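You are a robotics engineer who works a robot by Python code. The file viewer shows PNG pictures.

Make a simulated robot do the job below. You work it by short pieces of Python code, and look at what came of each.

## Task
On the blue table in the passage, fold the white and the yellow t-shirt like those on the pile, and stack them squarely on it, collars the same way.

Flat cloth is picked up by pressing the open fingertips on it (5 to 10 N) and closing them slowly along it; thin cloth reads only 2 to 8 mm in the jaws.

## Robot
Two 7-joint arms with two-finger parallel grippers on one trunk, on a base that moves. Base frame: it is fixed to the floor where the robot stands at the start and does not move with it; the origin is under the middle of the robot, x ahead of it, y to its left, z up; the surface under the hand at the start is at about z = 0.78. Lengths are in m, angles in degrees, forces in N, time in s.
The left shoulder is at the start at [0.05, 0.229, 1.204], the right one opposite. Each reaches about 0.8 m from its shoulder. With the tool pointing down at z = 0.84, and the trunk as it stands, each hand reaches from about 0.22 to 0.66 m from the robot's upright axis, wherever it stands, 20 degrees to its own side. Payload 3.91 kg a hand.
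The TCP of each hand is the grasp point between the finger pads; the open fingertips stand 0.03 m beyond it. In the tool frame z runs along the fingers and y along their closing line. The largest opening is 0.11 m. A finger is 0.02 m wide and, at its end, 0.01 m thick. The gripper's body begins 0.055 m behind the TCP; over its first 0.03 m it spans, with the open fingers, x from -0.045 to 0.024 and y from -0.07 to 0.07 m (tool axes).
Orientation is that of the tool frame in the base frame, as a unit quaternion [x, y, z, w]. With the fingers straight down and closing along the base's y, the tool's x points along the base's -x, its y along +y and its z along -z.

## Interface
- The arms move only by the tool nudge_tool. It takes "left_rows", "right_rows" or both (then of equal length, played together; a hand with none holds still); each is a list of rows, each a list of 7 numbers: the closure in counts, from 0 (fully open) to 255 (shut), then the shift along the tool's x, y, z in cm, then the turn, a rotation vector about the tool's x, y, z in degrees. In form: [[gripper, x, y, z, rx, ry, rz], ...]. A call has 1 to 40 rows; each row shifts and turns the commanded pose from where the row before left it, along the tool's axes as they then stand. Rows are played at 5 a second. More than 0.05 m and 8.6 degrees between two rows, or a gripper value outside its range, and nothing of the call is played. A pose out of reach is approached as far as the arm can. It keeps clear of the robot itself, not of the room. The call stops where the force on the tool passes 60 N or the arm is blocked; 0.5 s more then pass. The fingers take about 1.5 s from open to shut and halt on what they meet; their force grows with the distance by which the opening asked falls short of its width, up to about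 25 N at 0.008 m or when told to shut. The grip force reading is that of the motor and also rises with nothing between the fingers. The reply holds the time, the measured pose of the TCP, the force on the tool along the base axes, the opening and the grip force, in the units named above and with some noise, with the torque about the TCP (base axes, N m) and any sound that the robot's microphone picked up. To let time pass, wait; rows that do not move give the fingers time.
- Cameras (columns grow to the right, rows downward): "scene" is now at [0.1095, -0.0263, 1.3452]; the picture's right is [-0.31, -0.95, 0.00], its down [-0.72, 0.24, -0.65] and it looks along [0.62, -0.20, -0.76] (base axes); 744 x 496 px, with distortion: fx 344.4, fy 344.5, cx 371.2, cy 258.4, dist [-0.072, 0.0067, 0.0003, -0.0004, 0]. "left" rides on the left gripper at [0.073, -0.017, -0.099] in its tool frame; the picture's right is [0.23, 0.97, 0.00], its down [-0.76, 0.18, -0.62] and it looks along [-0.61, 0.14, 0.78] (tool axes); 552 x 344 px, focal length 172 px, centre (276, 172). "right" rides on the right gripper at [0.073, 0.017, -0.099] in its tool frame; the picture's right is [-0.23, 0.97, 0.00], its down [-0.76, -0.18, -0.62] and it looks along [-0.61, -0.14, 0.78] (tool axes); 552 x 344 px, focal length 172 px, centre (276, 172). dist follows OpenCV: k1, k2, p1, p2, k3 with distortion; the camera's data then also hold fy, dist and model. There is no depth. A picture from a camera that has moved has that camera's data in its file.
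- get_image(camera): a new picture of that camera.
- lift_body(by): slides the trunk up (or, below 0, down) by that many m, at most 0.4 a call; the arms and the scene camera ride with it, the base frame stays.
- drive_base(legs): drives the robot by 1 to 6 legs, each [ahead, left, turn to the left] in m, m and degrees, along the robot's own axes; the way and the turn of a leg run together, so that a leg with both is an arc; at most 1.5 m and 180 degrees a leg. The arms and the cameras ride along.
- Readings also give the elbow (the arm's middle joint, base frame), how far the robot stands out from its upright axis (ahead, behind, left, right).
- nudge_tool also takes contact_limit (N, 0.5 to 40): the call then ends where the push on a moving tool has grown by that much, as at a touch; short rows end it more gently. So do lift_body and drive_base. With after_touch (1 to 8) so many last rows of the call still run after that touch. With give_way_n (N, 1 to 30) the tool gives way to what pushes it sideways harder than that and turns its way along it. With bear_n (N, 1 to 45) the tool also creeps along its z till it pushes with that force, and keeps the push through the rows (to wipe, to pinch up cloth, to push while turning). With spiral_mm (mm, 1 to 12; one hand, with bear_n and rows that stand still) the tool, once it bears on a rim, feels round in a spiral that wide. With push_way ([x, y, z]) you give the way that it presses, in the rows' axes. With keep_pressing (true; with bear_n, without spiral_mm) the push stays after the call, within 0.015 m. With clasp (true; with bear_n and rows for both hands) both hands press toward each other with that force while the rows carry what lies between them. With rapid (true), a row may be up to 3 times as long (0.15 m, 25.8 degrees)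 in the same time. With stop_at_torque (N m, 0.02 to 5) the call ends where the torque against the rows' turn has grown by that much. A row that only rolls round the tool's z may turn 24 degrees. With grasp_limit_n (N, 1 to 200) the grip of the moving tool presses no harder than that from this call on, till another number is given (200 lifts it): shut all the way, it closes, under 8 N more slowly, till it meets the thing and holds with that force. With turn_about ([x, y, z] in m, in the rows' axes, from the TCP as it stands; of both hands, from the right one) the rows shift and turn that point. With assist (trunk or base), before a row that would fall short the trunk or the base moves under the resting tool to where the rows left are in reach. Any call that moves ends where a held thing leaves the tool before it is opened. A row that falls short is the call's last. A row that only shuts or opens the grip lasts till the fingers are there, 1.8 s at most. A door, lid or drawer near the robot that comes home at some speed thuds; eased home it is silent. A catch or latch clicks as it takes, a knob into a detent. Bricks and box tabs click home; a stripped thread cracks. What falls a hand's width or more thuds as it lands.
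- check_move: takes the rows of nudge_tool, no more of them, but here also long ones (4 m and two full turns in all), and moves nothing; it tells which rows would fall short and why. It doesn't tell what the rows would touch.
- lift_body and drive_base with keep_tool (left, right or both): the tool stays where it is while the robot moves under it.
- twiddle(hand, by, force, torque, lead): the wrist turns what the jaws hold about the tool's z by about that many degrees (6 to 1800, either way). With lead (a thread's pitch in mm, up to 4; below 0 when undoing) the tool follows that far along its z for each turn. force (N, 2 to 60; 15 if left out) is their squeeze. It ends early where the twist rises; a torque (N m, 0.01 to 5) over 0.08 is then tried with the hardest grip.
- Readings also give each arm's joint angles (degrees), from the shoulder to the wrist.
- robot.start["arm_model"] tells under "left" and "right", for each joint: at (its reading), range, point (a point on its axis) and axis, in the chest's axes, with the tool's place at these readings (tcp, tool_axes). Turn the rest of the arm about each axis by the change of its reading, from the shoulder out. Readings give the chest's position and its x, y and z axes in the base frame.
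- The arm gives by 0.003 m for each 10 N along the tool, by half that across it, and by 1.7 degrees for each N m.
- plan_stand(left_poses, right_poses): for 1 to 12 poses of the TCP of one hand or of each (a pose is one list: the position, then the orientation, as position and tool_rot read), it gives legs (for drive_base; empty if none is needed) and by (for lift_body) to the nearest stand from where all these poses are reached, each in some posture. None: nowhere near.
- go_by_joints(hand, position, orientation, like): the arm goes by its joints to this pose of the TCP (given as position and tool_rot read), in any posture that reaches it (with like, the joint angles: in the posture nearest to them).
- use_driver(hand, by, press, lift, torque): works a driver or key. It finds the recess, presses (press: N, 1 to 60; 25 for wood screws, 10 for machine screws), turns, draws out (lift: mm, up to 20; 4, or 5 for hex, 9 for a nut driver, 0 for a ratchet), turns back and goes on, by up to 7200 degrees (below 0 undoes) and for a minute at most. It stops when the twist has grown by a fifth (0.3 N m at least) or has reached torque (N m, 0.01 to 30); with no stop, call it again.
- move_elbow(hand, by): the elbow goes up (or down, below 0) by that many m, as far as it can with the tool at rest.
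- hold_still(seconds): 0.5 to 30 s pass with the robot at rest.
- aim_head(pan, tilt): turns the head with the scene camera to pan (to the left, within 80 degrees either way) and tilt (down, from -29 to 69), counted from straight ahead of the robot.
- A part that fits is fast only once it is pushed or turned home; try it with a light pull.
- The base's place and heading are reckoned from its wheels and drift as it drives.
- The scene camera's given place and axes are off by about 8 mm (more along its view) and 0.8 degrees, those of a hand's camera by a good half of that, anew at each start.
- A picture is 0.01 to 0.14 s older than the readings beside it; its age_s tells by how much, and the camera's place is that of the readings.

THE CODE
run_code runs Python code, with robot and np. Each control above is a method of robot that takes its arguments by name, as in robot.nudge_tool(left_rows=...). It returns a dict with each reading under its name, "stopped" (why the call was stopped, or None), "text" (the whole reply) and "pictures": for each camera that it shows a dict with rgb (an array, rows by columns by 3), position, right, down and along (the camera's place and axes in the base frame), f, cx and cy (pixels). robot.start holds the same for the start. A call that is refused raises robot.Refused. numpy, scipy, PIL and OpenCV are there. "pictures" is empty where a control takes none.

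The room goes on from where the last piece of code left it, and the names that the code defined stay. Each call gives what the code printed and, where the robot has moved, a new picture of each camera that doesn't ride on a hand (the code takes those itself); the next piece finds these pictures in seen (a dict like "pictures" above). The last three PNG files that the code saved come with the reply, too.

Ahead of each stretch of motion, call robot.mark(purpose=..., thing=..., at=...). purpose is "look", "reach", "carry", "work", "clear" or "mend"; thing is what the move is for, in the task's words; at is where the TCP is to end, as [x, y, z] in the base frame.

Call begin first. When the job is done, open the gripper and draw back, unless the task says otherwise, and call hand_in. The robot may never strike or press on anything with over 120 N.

Request:
begin()

```text
The code runs in /workdir/runs/start0.
time_s: 0.0
left_position: [0.4599, 0.0702, 1.1258]
left_tool_rot: [0.001, 1.0, 0.001, 0.001]
left_wrist_force: [0.0, 0.0, 0.0]
left_ft_torque: [0.0, 0.0, 0.0]
left_grip_width: 0.11
left_grasp_force: 0.1
left_joint angles: [139.7, 9.1, -138.5, 91.7, -35.2, 64.7, -133.3]
left_elbow: [0.2611, 0.2652, 1.429]
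right_position: [0.3687, -0.3034, 1.0603]
right_tool_rot: [0.0, 1.0, 0.005, 0.0]
right_wrist_force: [0.0, 0.0, 0.0]
right_ft_torque: [0.0, 0.0, 0.0]
right_grip_width: 0.11
right_grasp_force: 0.1
right_joint angles: [-26.9, 124.6, 22.6, 121.9, -66.7, 67.1, -138.0]
right_elbow: [0.1491, -0.48, 1.358]
trunk travel left (down, up): [-0.424, 0.079]
robot x, y, heading: [0.0004, -0.0022, 0.1]
stands out: [0.51, 0.3, 0.33, 0.55]
chest position: [0.0002, 0.0001, 1.2039]
chest axes: [[1.0, 0.0, 0.0], [0.0, 1.0, 0.0], [0.0, 0.0, 1.0]]
head pan, tilt: [-18.2, 49.4]
at 0 s; pictures: scene
```

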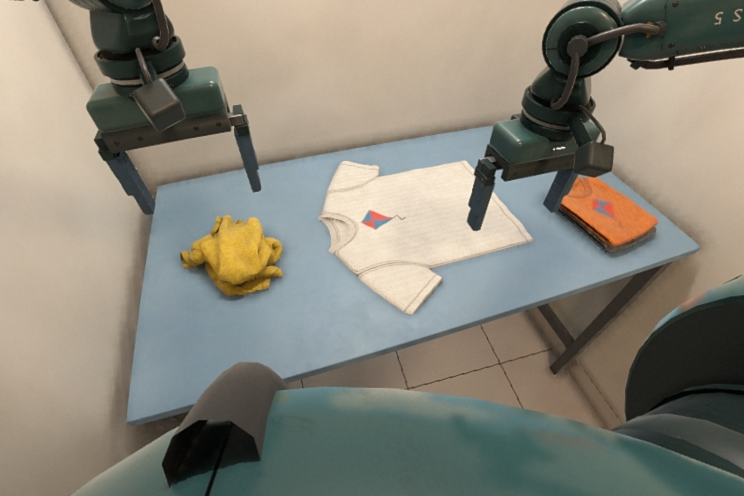

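```python
import cv2, numpy as np, json
from PIL import Image
print(robot.start.keys())
for k,v in robot.start.items():
    if k not in ('pictures',): print(k, v)
P={}
for c in ['scene','left','right']:
    r=robot.get_image(camera=c)
    p=r['pictures'][c]; P[c]=p
    print(c,{k:v for k,v in p.items() if k!='rgb'})
    im=Image.fromarray(p['rgb']); im=im.resize((im.width*2,im.height*2),Image.LANCZOS); im.save(f'{c}0.png')
```

```text
dict_keys(['stopped', 'text', 'time_s', 'left_position', 'left_tool_rot', 'left_wrist_force', 'left_ft_torque', 'left_grip_width', 'left_grasp_force', 'left_joint angles', 'left_elbow', 'right_position', 'right_tool_rot', 'right_wrist_force', 'right_ft_torque', 'right_grip_width', 'right_grasp_force', 'right_joint angles', 'right_elbow', 'trunk travel left (down, up)', 'robot x, y, heading', 'stands out', 'chest position', 'chest axes', 'head pan, tilt', 'pictures', 'arm_model'])
stopped None
text time_s: 0.0
left_position: [0.4599, 0.0702, 1.1258]
left_tool_rot: [0.001, 1.0, 0.001, 0.001]
left_wrist_force: [0.0, 0.0, 0.0]
left_ft_torque: [0.0, 0.0, 0.0]
left_grip_width: 0.11
left_grasp_force: 0.1
left_joint angles: [139.7, 9.1, -138.5, 91.7, -35.2, 64.7, -133.3]
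left_elbow: [0.2611, 0.2652, 1.429]
right_position: [0.3687, -0.3034, 1.0603]
right_tool_rot: [0.0, 1.0, 0.005, 0.0]
right_wrist_force: [0.0, 0.0, 0.0]
right_ft_torque: [0.0, 0.0, 0.0]
right_grip_width: 0.11
right_grasp_force: 0.1
right_joint angles: [-26.9, 124.6, 22.6, 121.9, -66.7, 67.1, -138.0]
right_elbow: [0.1491, -0.48, 1.358]
trunk travel left (down, up): [-0.424, 0.079]
robot x, y, heading: [0.0004, -0.0022, 0.1]
stands out: [0.51, 0.3, 0.33, 0.55]
chest position: [0.0002, 0.0001, 1.2039]
chest axes: [[1.0, 0.0, 0.0], [0.0, 1.0, 0.0], [0.0, 0.0, 1.0]]
head pan, tilt: [-18.2, 49.4]
time_s 0.0
left_position [0.4599, 0.0702, 1.1258]
left_tool_rot [0.001, 1.0, 0.001, 0.001]
left_wrist_force [0.0, 0.0, 0.0]
left_ft_torque [0.0, 0.0, 0.0]
left_grip_width 0.11
left_grasp_force 0.1
left_joint angles [139.7, 9.1, -138.5, 91.7, -35.2, 64.7, -133.3]
left_elbow [0.2611, 0.2652, 1.429]
right_position [0.3687, -0.3034, 1.0603]
right_tool_rot [0.0, 1.0, 0.005, 0.0]
right_wrist_force [0.0, 0.0, 0.0]
right_ft_torque [0.0, 0.0, 0.0]
right_grip_width 0.11
right_grasp_force 0.1
right_joint angles [-26.9, 124.6, 22.6, 121.9, -66.7, 67.1, -138.0]
right_elbow [0.1491, -0.48, 1.358]
trunk travel left (down, up) [-0.424, 0.079]
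robot x, y, heading [0.0004, -0.0022, 0.1]
stands out [0.51, 0.3, 0.33, 0.55]
chest position [0.0002, 0.0001, 1.2039]
chest axes [[1.0, 0.0, 0.0], [0.0, 1.0, 0.0], [0.0, 0.0, 1.0]]
head pan, tilt [-18.2, 49.4]
arm_model {'left': {'at': [139.66, 9.06, -138.47, 91.71, -35.17, 64.73, -133.27], 'range': [[-66.0, 170.0], [-23.0, 147.0], [-147.0, 147.0], [2.0, 144.0], [-164.0, 164.0], [-115.0, 115.0], [-172.0, 172.0]], 'point': [[0.05, 0.1646, 0.0], [0.05, 0.229, 0.0], [0.1094, 0.2436, 0.07], [0.2609, 0.2647, 0.2253], [0.3335, 0.2042, 0.199], [0.4597, 0.0698, 0.1119], [0.4598, 0.0699, 0.0569]], 'axis': [[0.0, -1.0, 0.0], [-0.7623, 0.0, 0.6473], [-0.6392, -0.1575, -0.7528], [0.429, 0.7393, -0.519], [-0.6189, 0.6591, 0.4273], [0.7297, 0.6838, 0.0022], [-0.0013, -0.0018, 1.0]], 'slides': [False, False, False, False, False, False, False], 'tcp': [0.46, 0.0701, -0.0781], 'tool_axes': [[-1.0, 0.0022, -0.0013], [0.0022, 1.0, 0.0018], [0.0013, 0.0018, -1.0]]}, 'right': {'at': [-26.88, 124.57, 22.59, 121.95, -66.74, 67.12, -137.98], 'range': [[-66.0, 170.0], [-23.0, 147.0], [-147.0, 147.0], [2.0, 144.0], [-164.0, 164.0], [-115.0, 115.0], [-172.0, 172.0]], 'point': [[0.05, -0.1646, 0.0], [0.05, -0.229, 0.0], [0.0739, -0.3056, 0.0471], [0.1488, -0.4799, 0.1542], [0.2291, -0.432, 0.1246], [0.3687, -0.3054, 0.0466], [0.3687, -0.3048, -0.0084]], 'axis': [[0.0, -1.0, 0.0], [-0.892, 0.0, 0.4521], [0.2565, -0.8235, 0.5061], [0.0011, 0.5238, 0.8518], [0.6844, 0.6207, -0.3826], [-0.6694, 0.7429, 0.0076], [-0.0001, 0.0102, -0.9999]], 'slides': [False, False, False, False, False, False, False], 'tcp': [0.3687, -0.3034, -0.1434], 'tool_axes': [[-1.0, -0.0001, 0.0001], [-0.0001, 0.9999, 0.0102], [-0.0001, 0.0102, -0.9999]]}}
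scene {'position': array([ 0.1095, -0.0263,  1.3452]), 'right': array([-0.3119, -0.9501,  0.    ]), 'down': array([-0.7214,  0.2368, -0.6508]), 'along': array([ 0.6183, -0.203 , -0.7592]), 'f': 344.4, 'cx': 371.2, 'cy': 258.4, 'fy': 344.5, 'dist': array([-0.072 ,  0.0067,  0.0003, -0.0004,  0.    ]), 'model': 'radial', 'age_s': 0.08}
left {'position': array([0.3869, 0.0532, 1.2244]), 'right': array([-0.2266,  0.974 ,  0.002 ]), 'down': array([0.7609, 0.1756, 0.6247]), 'along': array([ 0.6082,  0.1432, -0.7808]), 'f': 172.1, 'cx': 276.0, 'cy': 172.0, 'age_s': 0.087}
right {'position': array([ 0.2949, -0.2875,  1.1599]), 'right': array([0.2256, 0.9741, 0.0105]), 'down': array([ 0.7619, -0.1832,  0.6213]), 'along': array([ 0.6071, -0.1321, -0.7835]), 'f': 172.1, 'cx': 276.0, 'cy': 172.0, 'age_s': 0.094}
at 0 s; pictures: scene0.png, left0.png, right0.png
```

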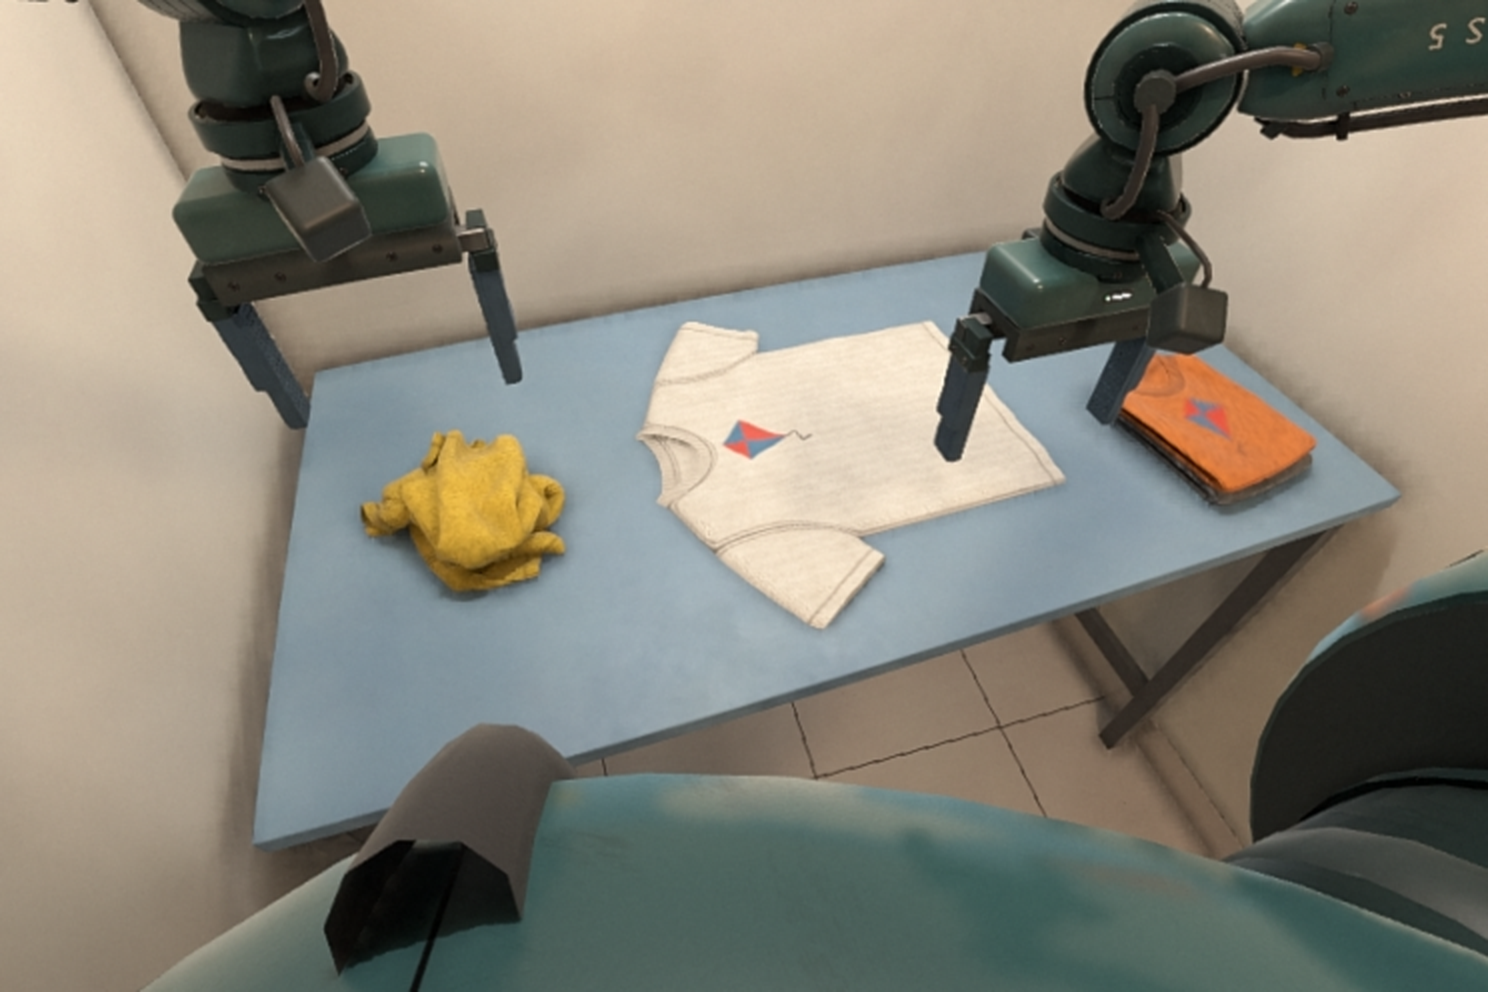

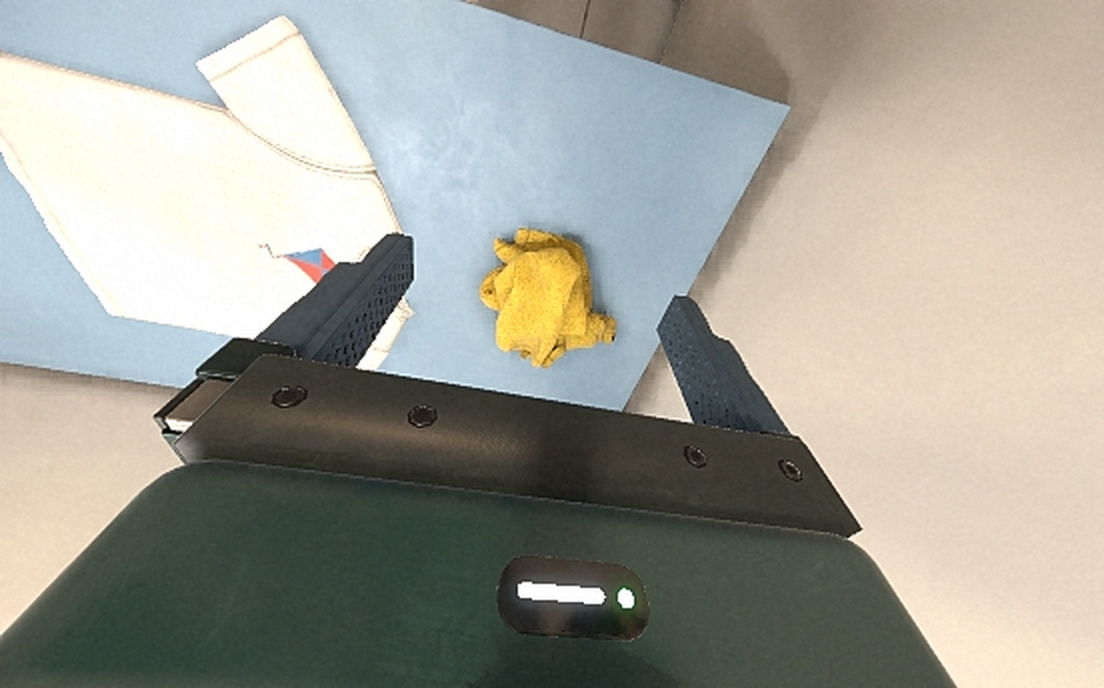

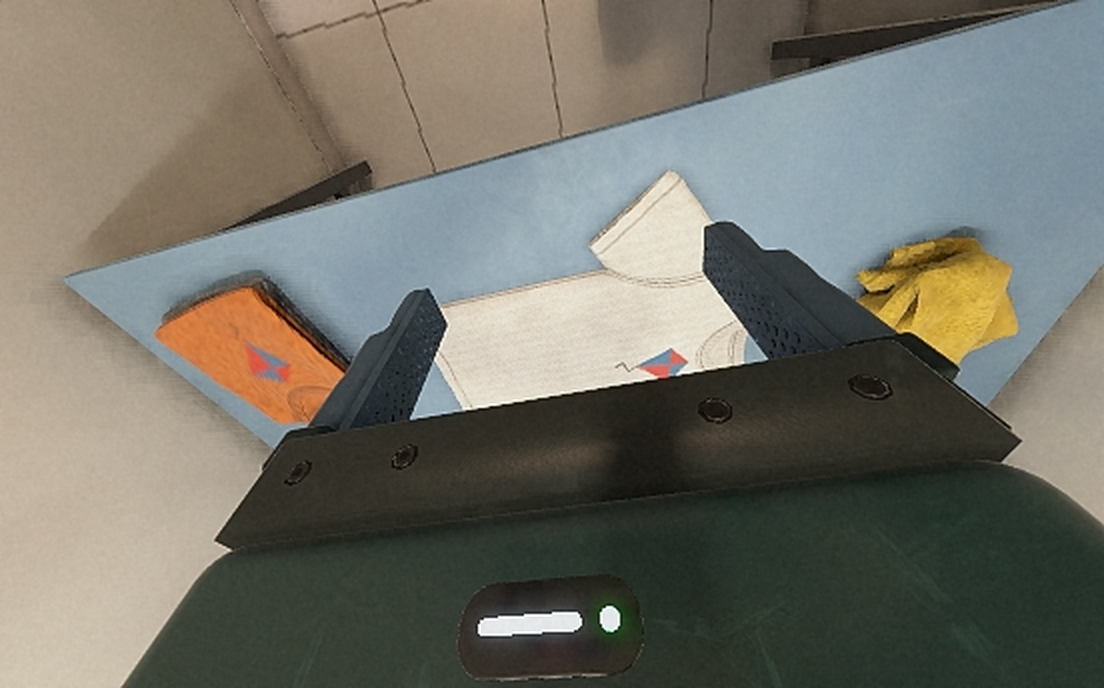

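```python
from scipy.spatial.transform import Rotation as Rot
def camR(p): return np.array([p['right'],p['down'],p['along']],float)
def proj(p,X):
    X=np.asarray(X,float); c=(X-p['position'])@camR(p).T
    x=c[...,0]/c[...,2]; y=c[...,1]/c[...,2]
    if 'dist' in p:
        k1,k2,p1,p2,k3=p['dist']; r2=x*x+y*y; s=1+k1*r2+k2*r2**2+k3*r2**3
        x,y=x*s+2*p1*x*y+p2*(r2+2*x*x), y*s+p1*(r2+2*y*y)+2*p2*x*y
    u=p['f']*x+p['cx']; v=p.get('fy',p['f'])*y+p['cy']
    u=np.where(c[...,2]>0,u,-1e4)
    return np.stack([u,v],-1)
def ray(p,uv):
    uv=np.asarray(uv,float).reshape(-1,2)
    K=np.array([[p['f'],0,p['cx']],[0,p.get('fy',p['f']),p['cy']],[0,0,1]])
    n=cv2.undistortPoints(uv.reshape(-1,1,2),K,np.array(p.get('dist',np.zeros(5)),float)).reshape(-1,2)
    d=np.c_[n,np.ones(len(n))]@camR(p)
    return d/np.linalg.norm(d,axis=1)[:,None]
def back(p,uv,z=0.78):
    d=ray(p,uv); t=(z-p['position'][2])/d[:,2]
    return (p['position']+d*t[:,None]).squeeze()
def tri(obs):
    A=np.zeros((3,3)); b=np.zeros(3)
    for p,uv in obs:
        d=ray(p,uv)[0]; M=np.eye(3)-np.outer(d,d); A+=M; b+=M@p['position']
    X=np.linalg.solve(A,b)
    return X,[np.round(proj(p,X)-uv,1) for p,uv in obs]
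def ortho(p,z=0.78,xr=(0.15,1.0),yr=(-1.05,0.45),s=1000,name=None,grid=0.1,pts=None):
    xs=np.arange(xr[1],xr[0],-1/s); ys=np.arange(yr[1],yr[0],-1/s)
    Y,X=np.meshgrid(ys,xs); W=np.stack([X,Y,np.full_like(X,z)],-1)
    uv=proj(p,W).astype(np.float32)
    im=cv2.remap(p['rgb'],uv[...,0],uv[...,1],cv2.INTER_CUBIC)
    im=np.ascontiguousarray(im)
    if grid:
        ov=im.copy()
        for x in np.arange(np.ceil(xr[0]/grid)*grid,xr[1],grid):
            r=int(round((xr[1]-x)*s)); cv2.line(ov,(0,r),(im.shape[1],r),(0,0,0),1); cv2.putText(im,f'{x:.2f}',(2,r-2),0,0.45,(255,0,0),1);cv2.putText(ov,f'{x:.2f}',(2,r-2),0,0.45,(255,0,0),1)
        for y in np.arange(np.ceil(yr[0]/grid)*grid,yr[1],grid):
            c=int(round((yr[1]-y)*s)); cv2.line(ov,(c,0),(c,im.shape[0]),(0,0,0),1); cv2.putText(im,f'{y:.2f}',(c+2,12),0,0.45,(255,0,0),1);cv2.putText(ov,f'{y:.2f}',(c+2,12),0,0.45,(255,0,0),1)
        im=cv2.addWeighted(im,0.75,ov,0.25,0)
    if pts is not None:
        for q in pts: cv2.circle(im,(int((yr[1]-q[1])*s),int((xr[1]-q[0])*s)),4,(255,0,255),-1)
    if name: Image.fromarray(im).save(name)
    return im
def crop(p,box,k=4,name='crop.png'):
    im=Image.fromarray(p['rgb']).crop(box); im=im.resize((im.width*k,im.height*k),Image.BICUBIC); im.save(name)
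ortho(P['scene'],name='o1.png'); ortho(P['right'],name='o2.png'); crop(P['scene'],(530,150,700,280),8,'c1.png')
for nm,s,l,r in [('sleeve near tip',(820,628),(285,15),(672,170)),('sleeve near under',(884,556),(196,63),(590,247))]:
    print(nm,tri([(P['scene'],np.array(s)/2),(P['left'],np.array(l)/2),(P['right'],np.array(r)/2)]))
print(tri([(P['scene'],np.array((1400,494))/2),(P['right'],np.array((65,278))/2)]))
print(tri([(P['scene'],np.array((254,845))/2),(P['left'],np.array((789,105))/2)]))
print(back(P['scene'],np.array([(1400,494),(254,845),(315,373),(980,252)])/2))
```

```text
sleeve near tip (array([ 0.40005302, -0.19100083,  0.80046644]), [array([-2.7,  2.5]), array([-3.3, -4. ]), array([-1.1,  3.8])])
sleeve near under (array([ 0.45600278, -0.28072446,  0.80207223]), [array([-3.2,  2.3]), array([-3.5, -2.9]), array([-1.1,  2.5])])
(array([ 0.35502126, -0.91933714,  0.77916324]), [array([-4.,  3.]), array([-5.8,  2.1])])
(array([0.35978365, 0.29732333, 0.7905004 ]), [array([-2.1,  0.2]), array([-1.4, -0.4])])
[[ 0.35844588 -0.93769198  0.78      ]
 [ 0.36389626  0.30003295  0.78      ]
 [ 0.99847582  0.29717827  0.78      ]
 [ 0.99719753 -0.73338126  0.78      ]]
at 0 s; pictures: o1.png, o2.png, c1.png
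```

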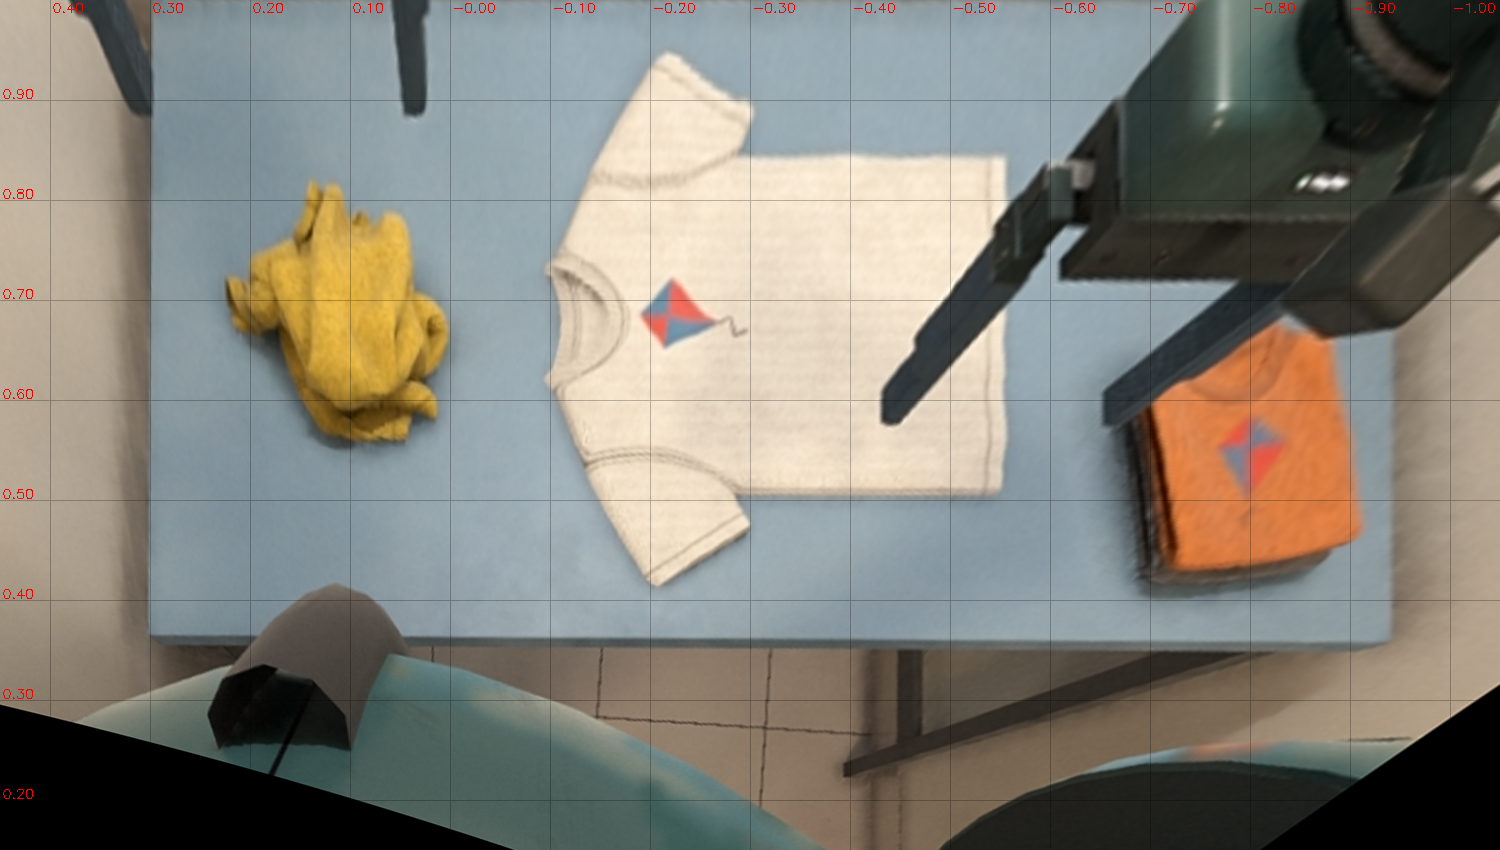

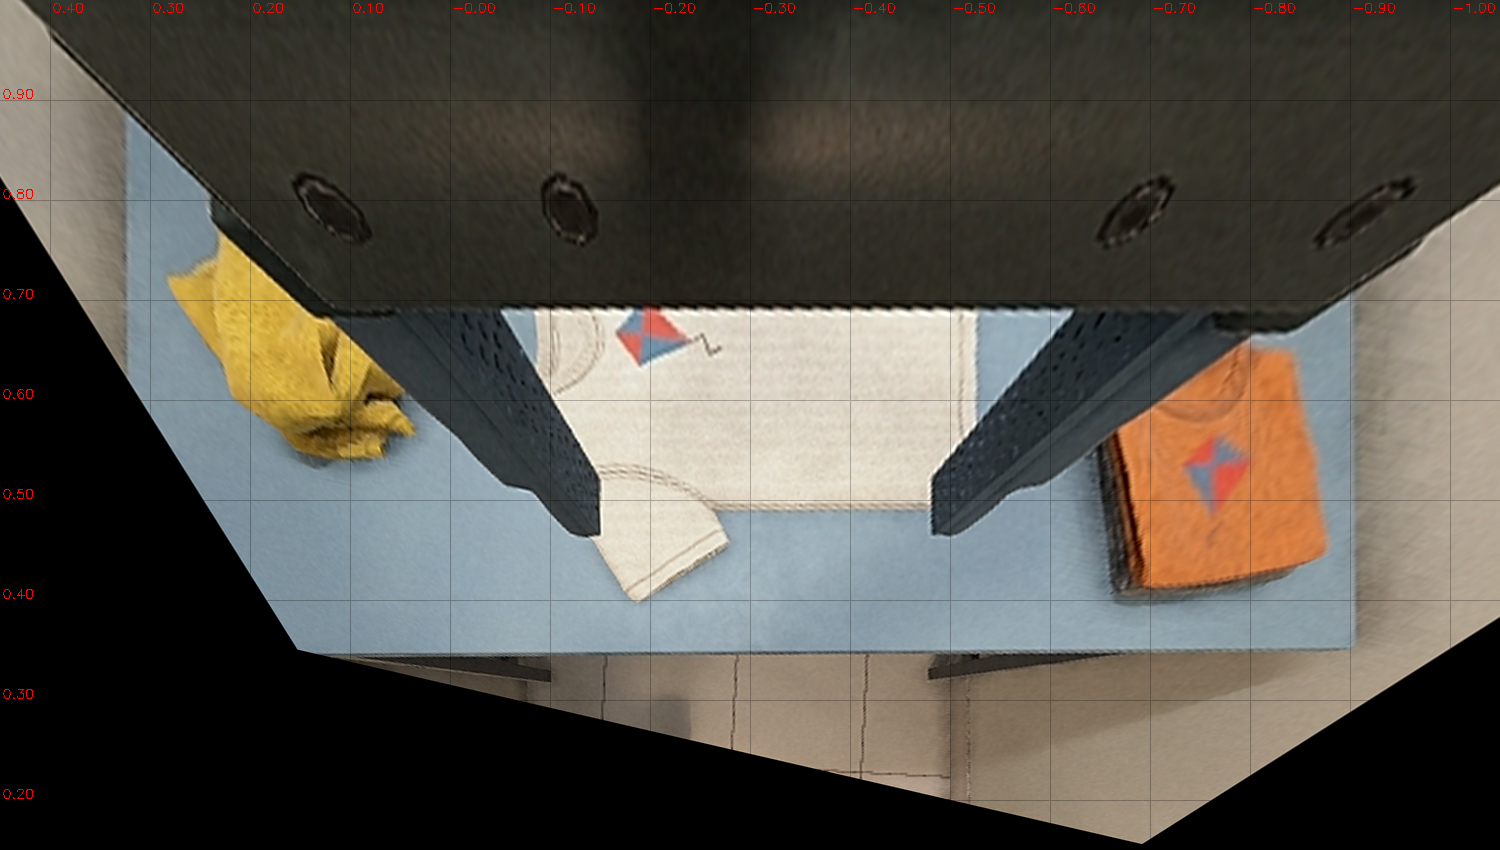

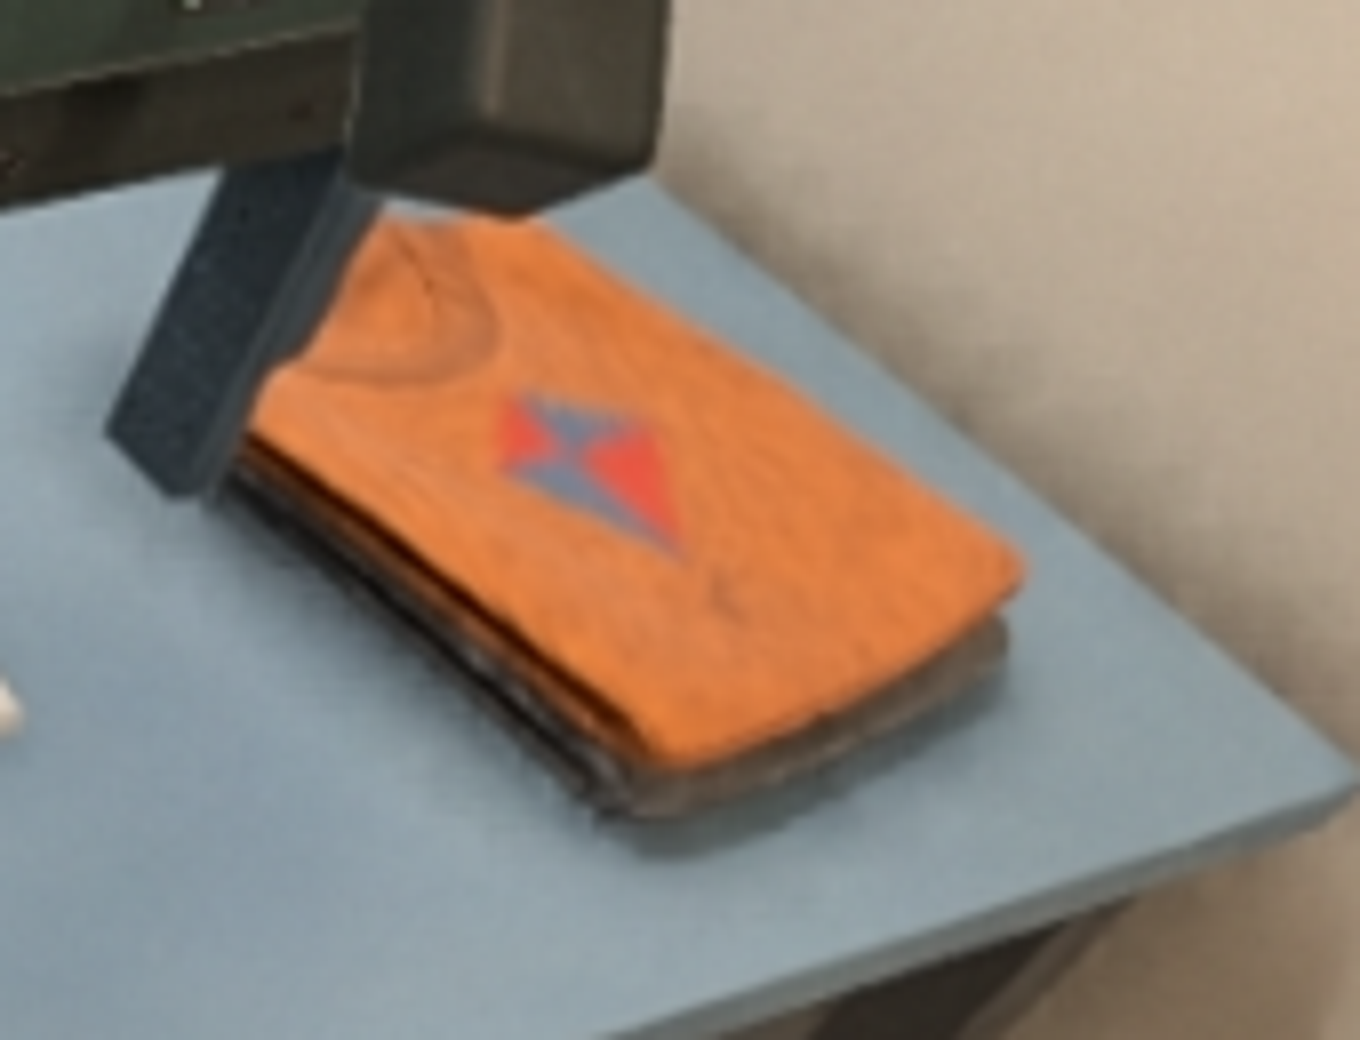

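```python
ortho(P['scene'],z=0.0,xr=(0.1,1.3),yr=(-1.3,0.6),s=600,name='o1.png')
a=ortho(P['right'],z=0.0,xr=(0.0,0.8),yr=(-1.3,0.6),s=700)
b=ortho(P['left'],z=0.0,xr=(0.0,0.8),yr=(-1.3,0.6),s=700)
Image.fromarray(np.vstack([a,b])).save('o2.png')
def tipcorners(pos,q,w):
    R=Rot.from_quat(q); out=[]
    for s in (1,-1):
        for xx,yy in ((.01,0),(-.01,0),(-.01,.01),(.01,.01)):
            out.append(np.array(pos)+R.apply([xx,s*(w/2+yy),0.03]))
    return np.array(out)
def show(p,pts,k=2):
    im=cv2.resize(p['rgb'],None,fx=k,fy=k,interpolation=cv2.INTER_CUBIC)
    for u in proj(p,pts): cv2.circle(im,(int((u[0]+.5)*k),int((u[1]+.5)*k)),2,(255,0,0),-1)
    return im
s=robot.start
pts=np.vstack([tipcorners(s[h+'_position'],s[h+'_tool_rot'],0.11) for h in ('left','right')])
im=show(P['scene'],pts,5)
tiles=[]
for i in range(4):
    u=(proj(P['scene'],pts[4*i:4*i+4].mean(0))*5).astype(int); tiles.append(im[u[1]-150:u[1]+150,u[0]-150:u[0]+150])
t2=[]
for j,h in enumerate(('left','right')):
    im=show(P[h],pts[8*j:8*j+8],5)
    for i in range(2):
        u=(proj(P[h],pts[8*j+4*i:8*j+4*i+4].mean(0))*5).astype(int); t2.append(im[u[1]-150:u[1]+150,u[0]-150:u[0]+150])
Image.fromarray(np.vstack([np.hstack(tiles),np.hstack(t2)])).save('c1.png')
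```

```text
at 0 s; pictures: o1.png, o2.png, c1.png
```

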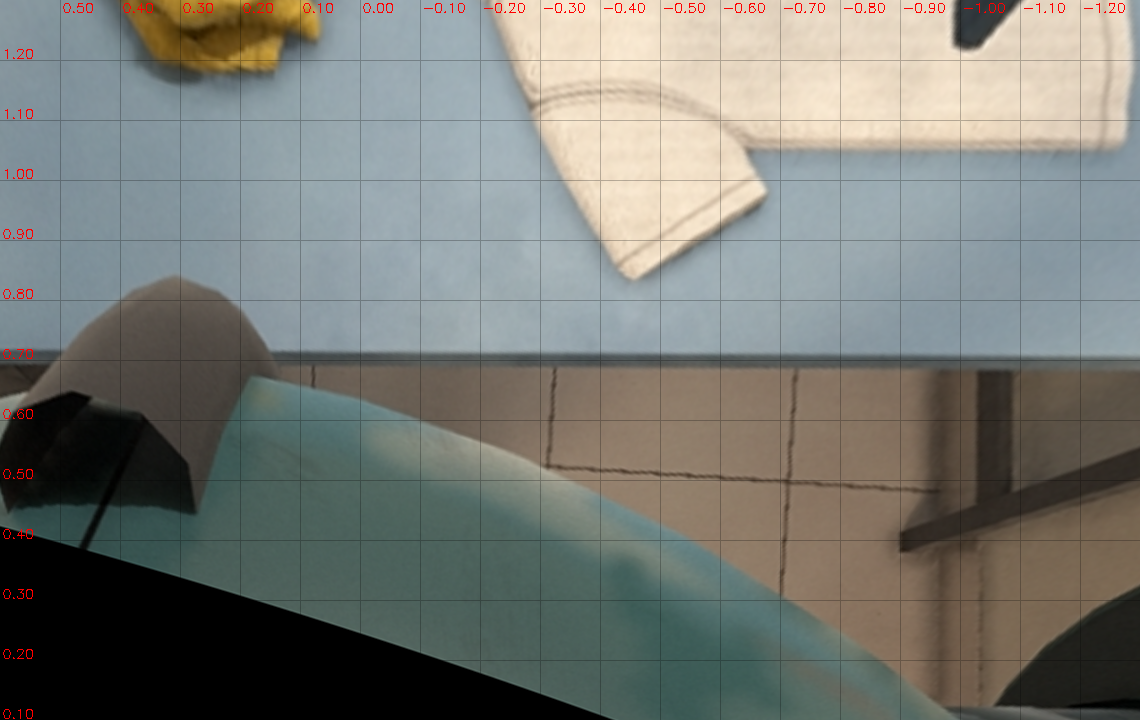

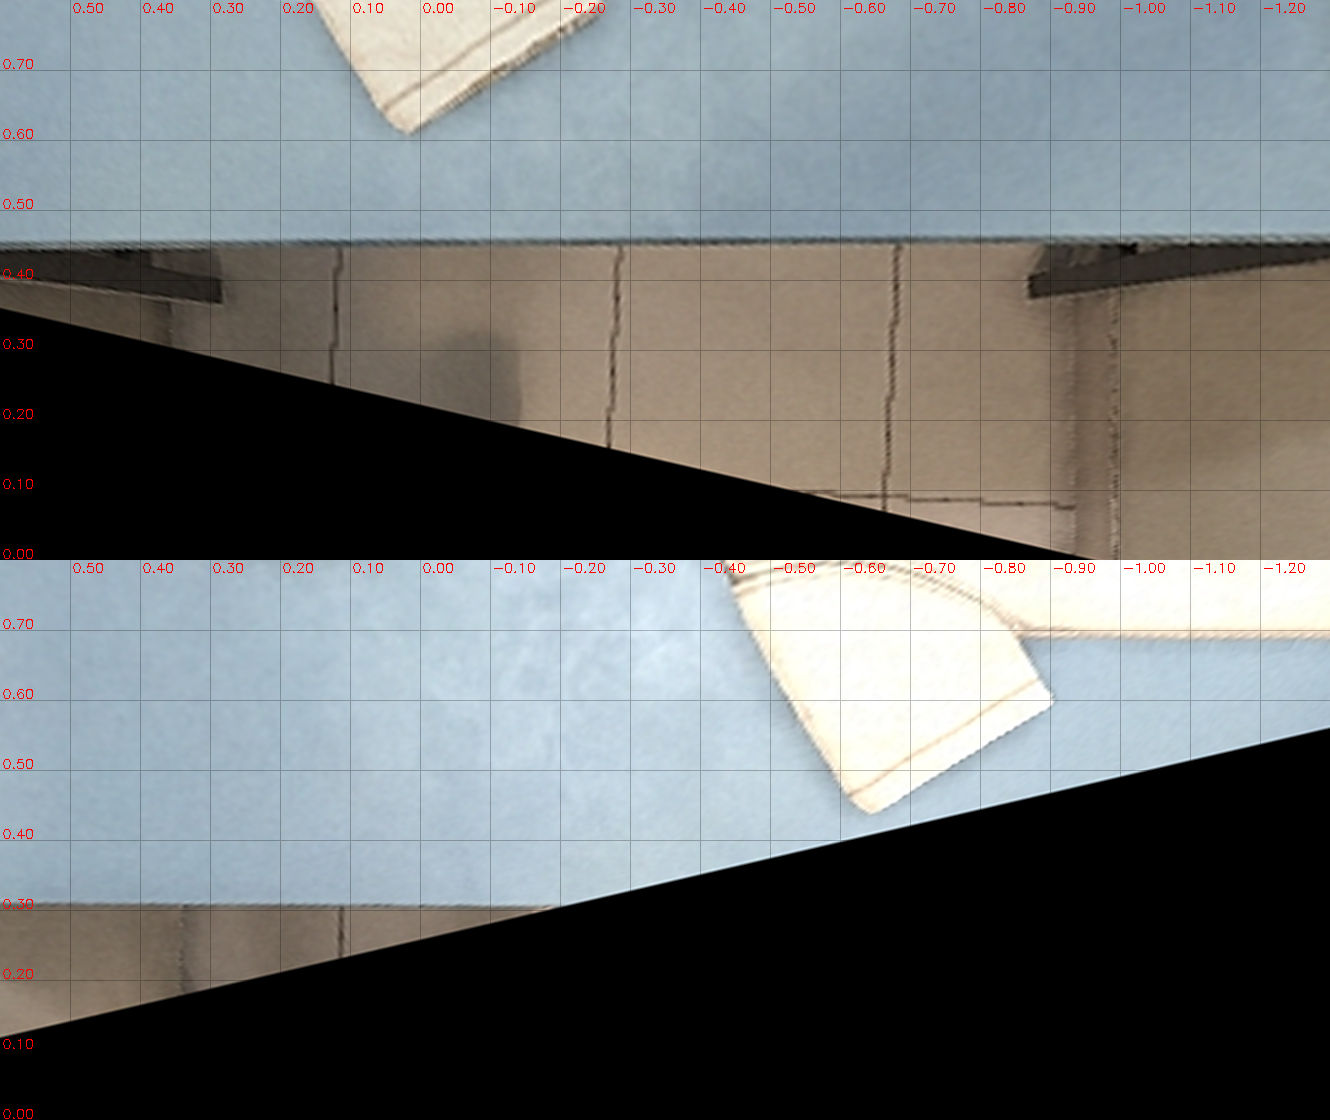

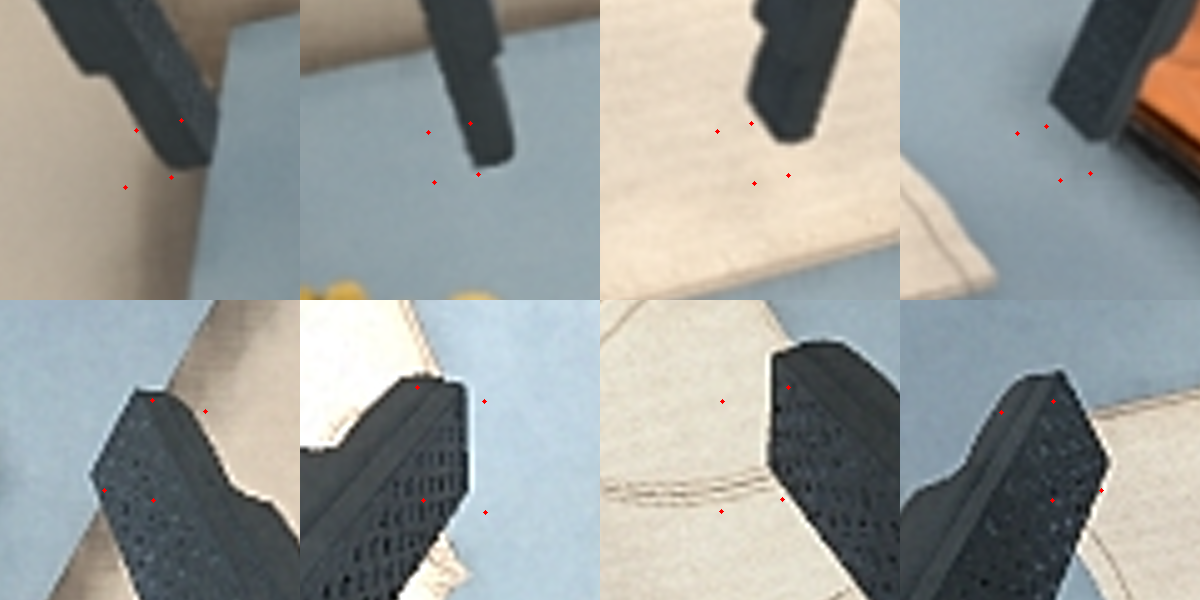

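```python
def tiles(p,uvs,name=None,half=15,k=10,cols=5):
    T=[]
    im=cv2.copyMakeBorder(p['rgb'],60,60,60,60,cv2.BORDER_CONSTANT)
    for (u,v) in uvs:
        u0,v0=int(round(u))-half,int(round(v))-half
        t=cv2.resize(im[v0+60:v0+60+2*half,u0+60:u0+60+2*half],None,fx=k,fy=k,interpolation=cv2.INTER_CUBIC).copy()
        c=(int((u-u0+.5)*k),int((v-v0+.5)*k))
        cv2.drawMarker(t,c,(0,255,0),cv2.MARKER_CROSS,14,1)
        cv2.putText(t,f'{u:.1f},{v:.1f}',(3,14),0,0.5,(255,0,255),1)
        cv2.rectangle(t,(0,0),(t.shape[1]-1,t.shape[0]-1),(255,255,255),1)
        T.append(t)
    while len(T)%cols: T.append(np.zeros_like(T[0]))
    out=np.vstack([np.hstack(T[i:i+cols]) for i in range(0,len(T),cols)])
    if name: Image.fromarray(out).save(name)
    return out
S=[(699.5,246.5),(127,422),(409.7,314),(441.5,277.5),(464.5,160),(375,229.5),(392,218),(403,219.5),(554,373),(155,213),(253,191),(474,230),(550,212),(361,221),(532,240)]
L=[(394,52),(142,7),(97.5,31),(54,157),(160,124),(139,127.5),(130,122)]
Rr=[(32,138.5),(335.5,84.5),(294.5,123),(337,173),(318,183),(308,182),(185,87),(344,181)]
tiles(P['scene'],S,'o1.png'); tiles(P['left'],L,'o2.png'); tiles(P['right'],Rr,'c1.png')
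```

```text
at 0 s; pictures: o1.png, o2.png, c1.png
```

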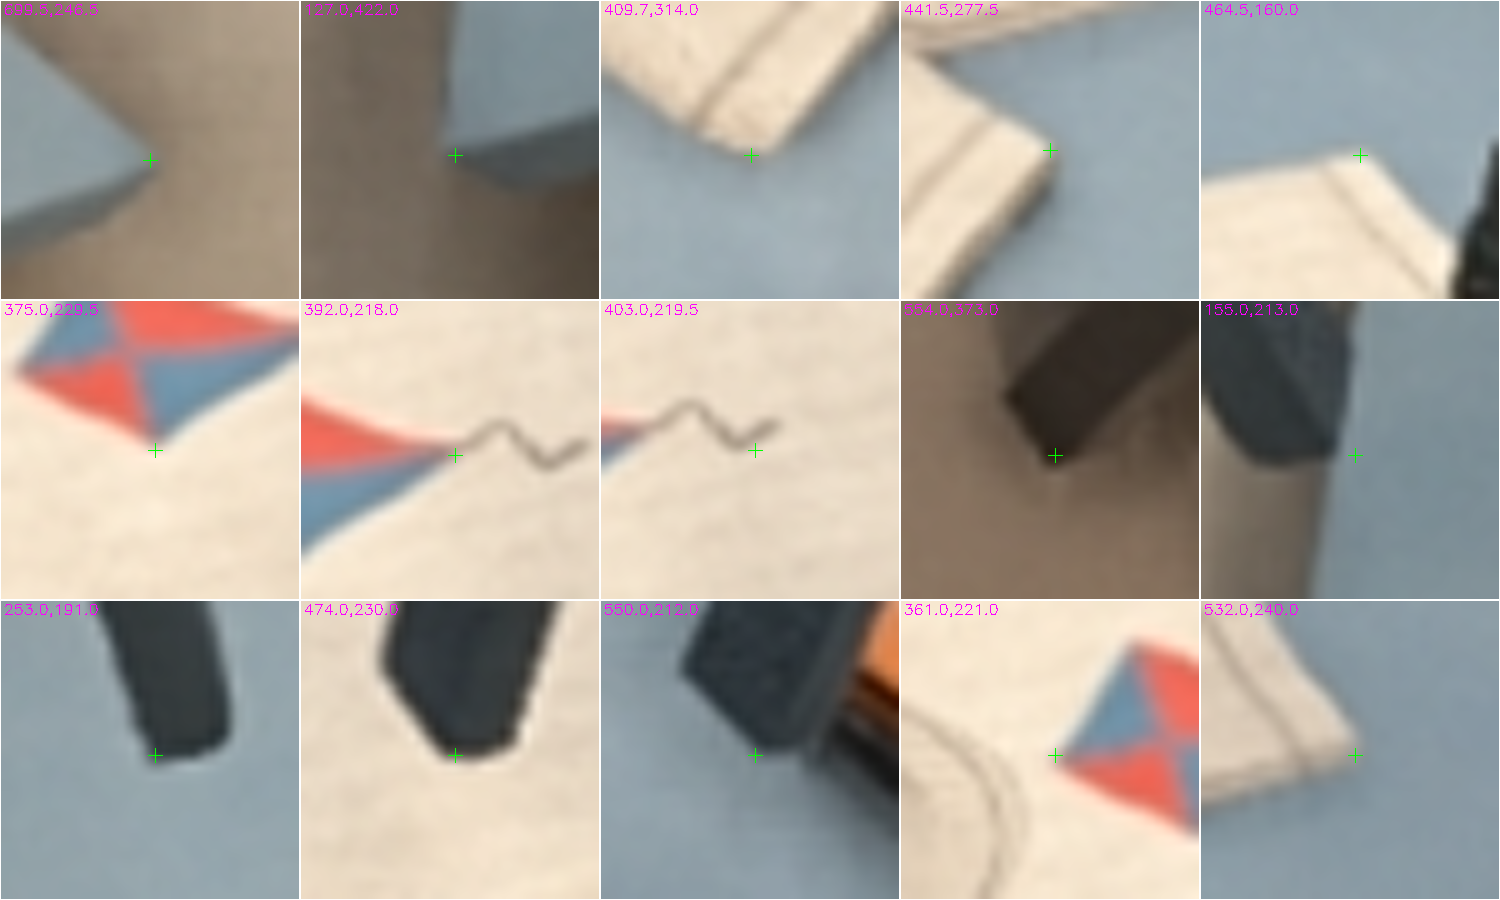

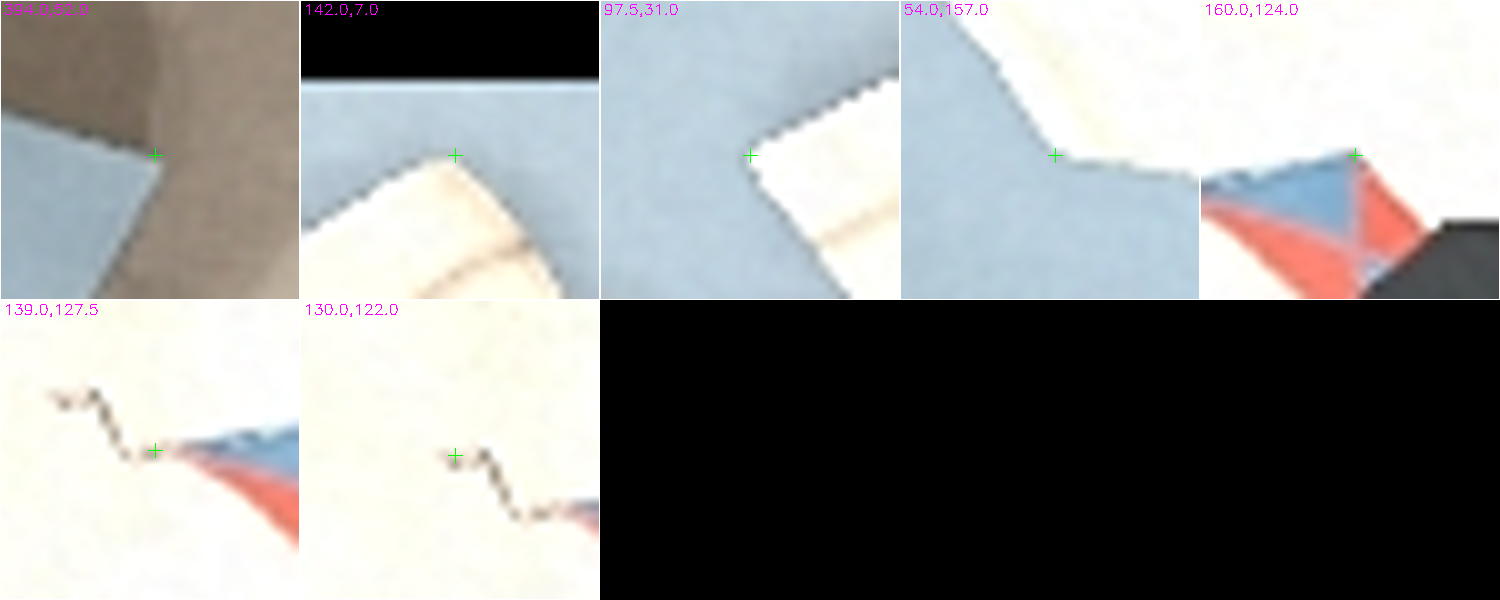

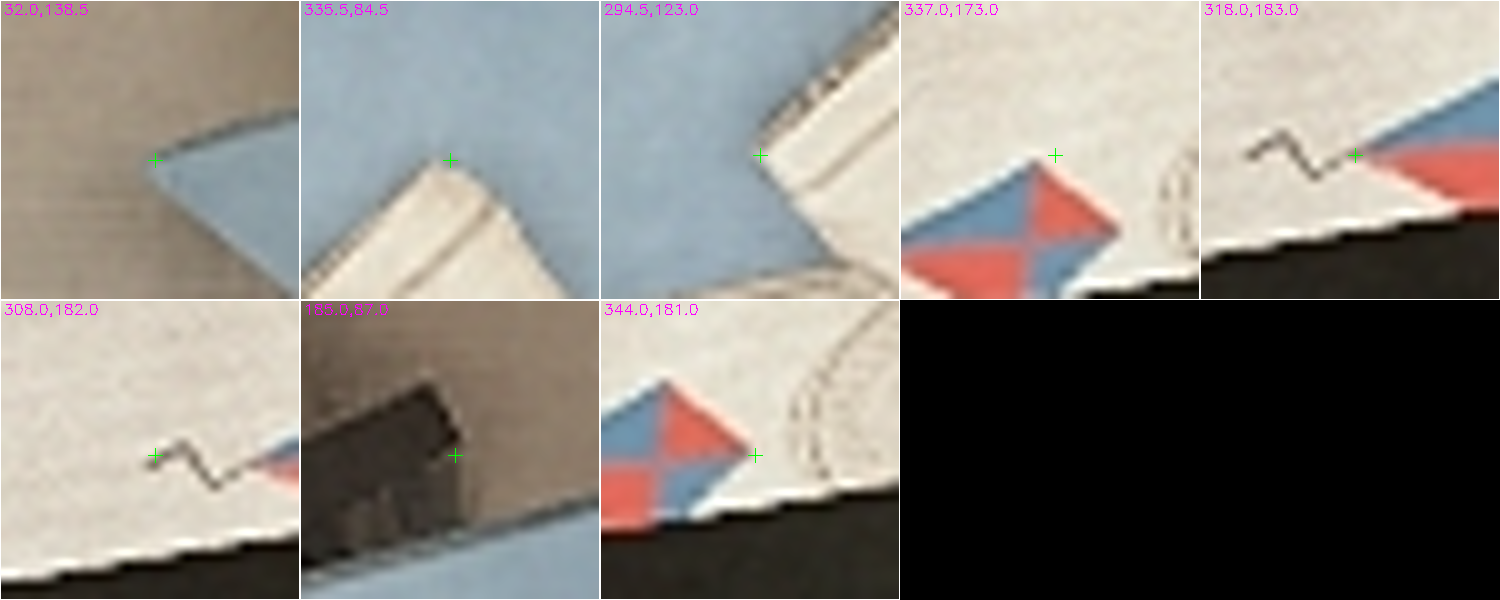

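```python
from scipy.optimize import least_squares
CAL={c:np.zeros(6) for c in ('scene','left','right')}
def fix(p,c,cal=None):
    d=(cal or CAL)[c]; R=camR(p); q=dict(p)
    q['position']=np.array(p['position'])+d[:3]@R
    R2=Rot.from_rotvec(d[3:]).as_matrix()@R
    q['right'],q['down'],q['along']=R2
    return q
FE={ # name:(kind, obs)
'nr':('t',[('scene',(699.8,247.3)),('right',(31.2,139.3))]),
'nl':('t',[('scene',(126,422)),('left',(394.8,52.7))]),
'st':('c',[('scene',(410.5,314.3)),('left',(141.8,7)),('right',(334.8,84))]),
'su':('c',[('scene',(442,277.8)),('left',(97.2,31)),('right',(294,122.7))]),
'hf':('c',[('scene',(465,159.7)),('left',(54.3,157.3))]),
'k1':('c',[('scene',(375.2,229)),('left',(160,123.4)),('right',(335.2,173.2))]),
't1':('c',[('scene',(396.6,214.8)),('left',(136.6,128.3)),('right',(314.2,185.2))]),
't2':('c',[('scene',(401.2,219.1)),('left',(133,121.9)),('right',(310.7,180.7))]),
'k0':('c',[('scene',(361,221.8)),('right',(343.8,180.8))]),
'foot':('f',[('scene',(553.7,374.5)),('right',(182.5,79.6))]),
'foot2':('f',[('scene',(548.8,367.3)),('right',(185.6,85.3))]),
}
FE={k:(kd,[(c,P[c],np.array(uv)) for c,uv in o]) for k,(kd,o) in FE.items()}
tl=tipcorners(s['left_position'],s['left_tool_rot'],.11); tr=tipcorners(s['right_position'],s['right_tool_rot'],.11)
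KN=[] # known points: cam, pic, X, uv, sigma
KN+=[('scene',P['scene'],tl[0],(153.2,213.0),2.5),('scene',P['scene'],tl[4],(252.4,192.2),2.5),('scene',P['scene'],tr[0],(480,229),2.5),('scene',P['scene'],tr[4],(550.3,212),2.5),('scene',P['scene'],tr[5],(542.7,203.4),2.5)]
for h,t,offs in (('left',tl,[(-2.8,-2.4),(-2.6,-2.6),(-3.6,-3.2),(-3.2,-4.4)]),('right',tr,[(10,-9.2),(9.4,-8.6),(1.4,-5.8),(1.4,-5.6)])):
    for i,o in zip((0,1,4,5),offs): KN.append((h,P[h],t[i],proj(P[h],t[i])+o,1.5))
ZT=[0.78,0.01]
def BA():
    names=list(FE)
    X0=[tri([(p,uv) for c,p,uv in FE[n][1]])[0] for n in names]
    def res(v):
        cal={c:v[6*i:6*i+6] for i,c in enumerate(('scene','left','right'))}
        zt=v[18]; r=[(zt-ZT[0])/ZT[1]]
        for c in cal:
            k=1 if c=='scene' else 0.65
            r+=list(cal[c][:3]/(0.006*k))+list(cal[c][3:]/(np.radians(0.6)*k))
        for i,n in enumerate(names):
            X=v[19+3*i:22+3*i]; kd,o=FE[n]
            if kd=='t': r.append((X[2]-zt)/0.001)
            if kd=='c': r.append((X[2]-zt-0.006)/0.003)
            if kd=='f': r.append(X[2]/0.003)
            for c,p,uv in o: r+=list((proj(fix(p,c,cal),X)-uv)/0.8)
        for c,p,X,uv,sg in KN: r+=list((proj(fix(p,c,cal),X)-uv)/sg)
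        return np.array(r)
    o=least_squares(res,np.r_[np.zeros(18),0.78,np.ravel(X0)],loss='soft_l1',x_scale=0.01)
    v=o.x
    for i,c in enumerate(('scene','left','right')): CAL[c]=v[6*i:6*i+6]; print(c,np.round(CAL[c][:3]*1000,1),np.round(np.degrees(CAL[c][3:]),2))
    print('zt',v[18],'rms',np.sqrt(np.mean(o.fun**2)))
    for i,n in enumerate(names): print(n,np.round(v[19+3*i:22+3*i],4),[np.round(proj(fix(p,c),v[19+3*i:22+3*i])-uv,1).tolist() for c,p,uv in FE[n][1]])
    print([ (c,np.round(proj(fix(p,c),X)-uv,1).tolist()) for c,p,X,uv,sg in KN])
BA()
ortho(fix(P['scene'],'scene'),z=0.785,name='o1.png')
```

```text
scene [-0.6  4.3 -1.5] [ 0.38  0.75 -0.12]
left [1.3 2.2 0.9] [ 0.04 -0.45 -0.14]
right [-3.4  4.3  7.1] [ 0.22  0.35 -0.63]
zt 0.7769662797010852 rms 0.47723016207621943
nr [ 0.3542 -0.9076  0.7769] [[-0.3, 0.0], [-0.3, 0.1]]
nl [0.3596 0.3155 0.777 ] [[-0.1, 0.1], [-0.1, 0.0]]
st [ 0.4062 -0.1922  0.7815] [[0.1, -0.2], [0.2, -0.4], [0.2, 0.4]]
su [ 0.4642 -0.285   0.7831] [[0.4, 0.0], [0.1, 0.1], [0.2, -0.0]]
hf [ 0.8259 -0.529   0.7828] [[-0.1, -0.1], [-0.0, -0.1]]
k1 [ 0.6393 -0.1988  0.7834] [[0.1, 0.2], [0.1, -0.0], [-0.0, 0.3]]
t1 [ 0.668  -0.2618  0.7844] [[0.0, 0.1], [0.2, 0.1], [-0.3, -0.1]]
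t2 [ 0.6516 -0.2681  0.7826] [[0.3, 0.3], [-0.0, 0.1], [0.3, 0.4]]
k0 [ 0.6739 -0.1749  0.7829] [[0.0, -0.0], [0.0, -0.0]]
foot [ 3.759e-01 -8.710e-01 -1.000e-04] [[0.0, -0.2], [0.1, -0.3]]
foot2 [ 4.084e-01 -8.702e-01 -1.000e-04] [[0.1, -0.2], [0.1, -0.2]]
[('scene', [-1.0, -2.6]), ('scene', [-2.2, -2.8]), ('scene', [-0.0, 1.9]), ('scene', [0.0, 1.7]), ('scene', [-1.2, 1.0]), ('left', [0.1, -0.5]), ('left', [0.1, -0.0]), ('left', [-0.2, -0.1]), ('left', [-0.4, 1.6]), ('right', [-1.0, -1.0]), ('right', [-0.9, 0.4]), ('right', [0.4, -0.4]), ('right', [0.9, 0.6])]
at 0 s; pictures: o1.png
```

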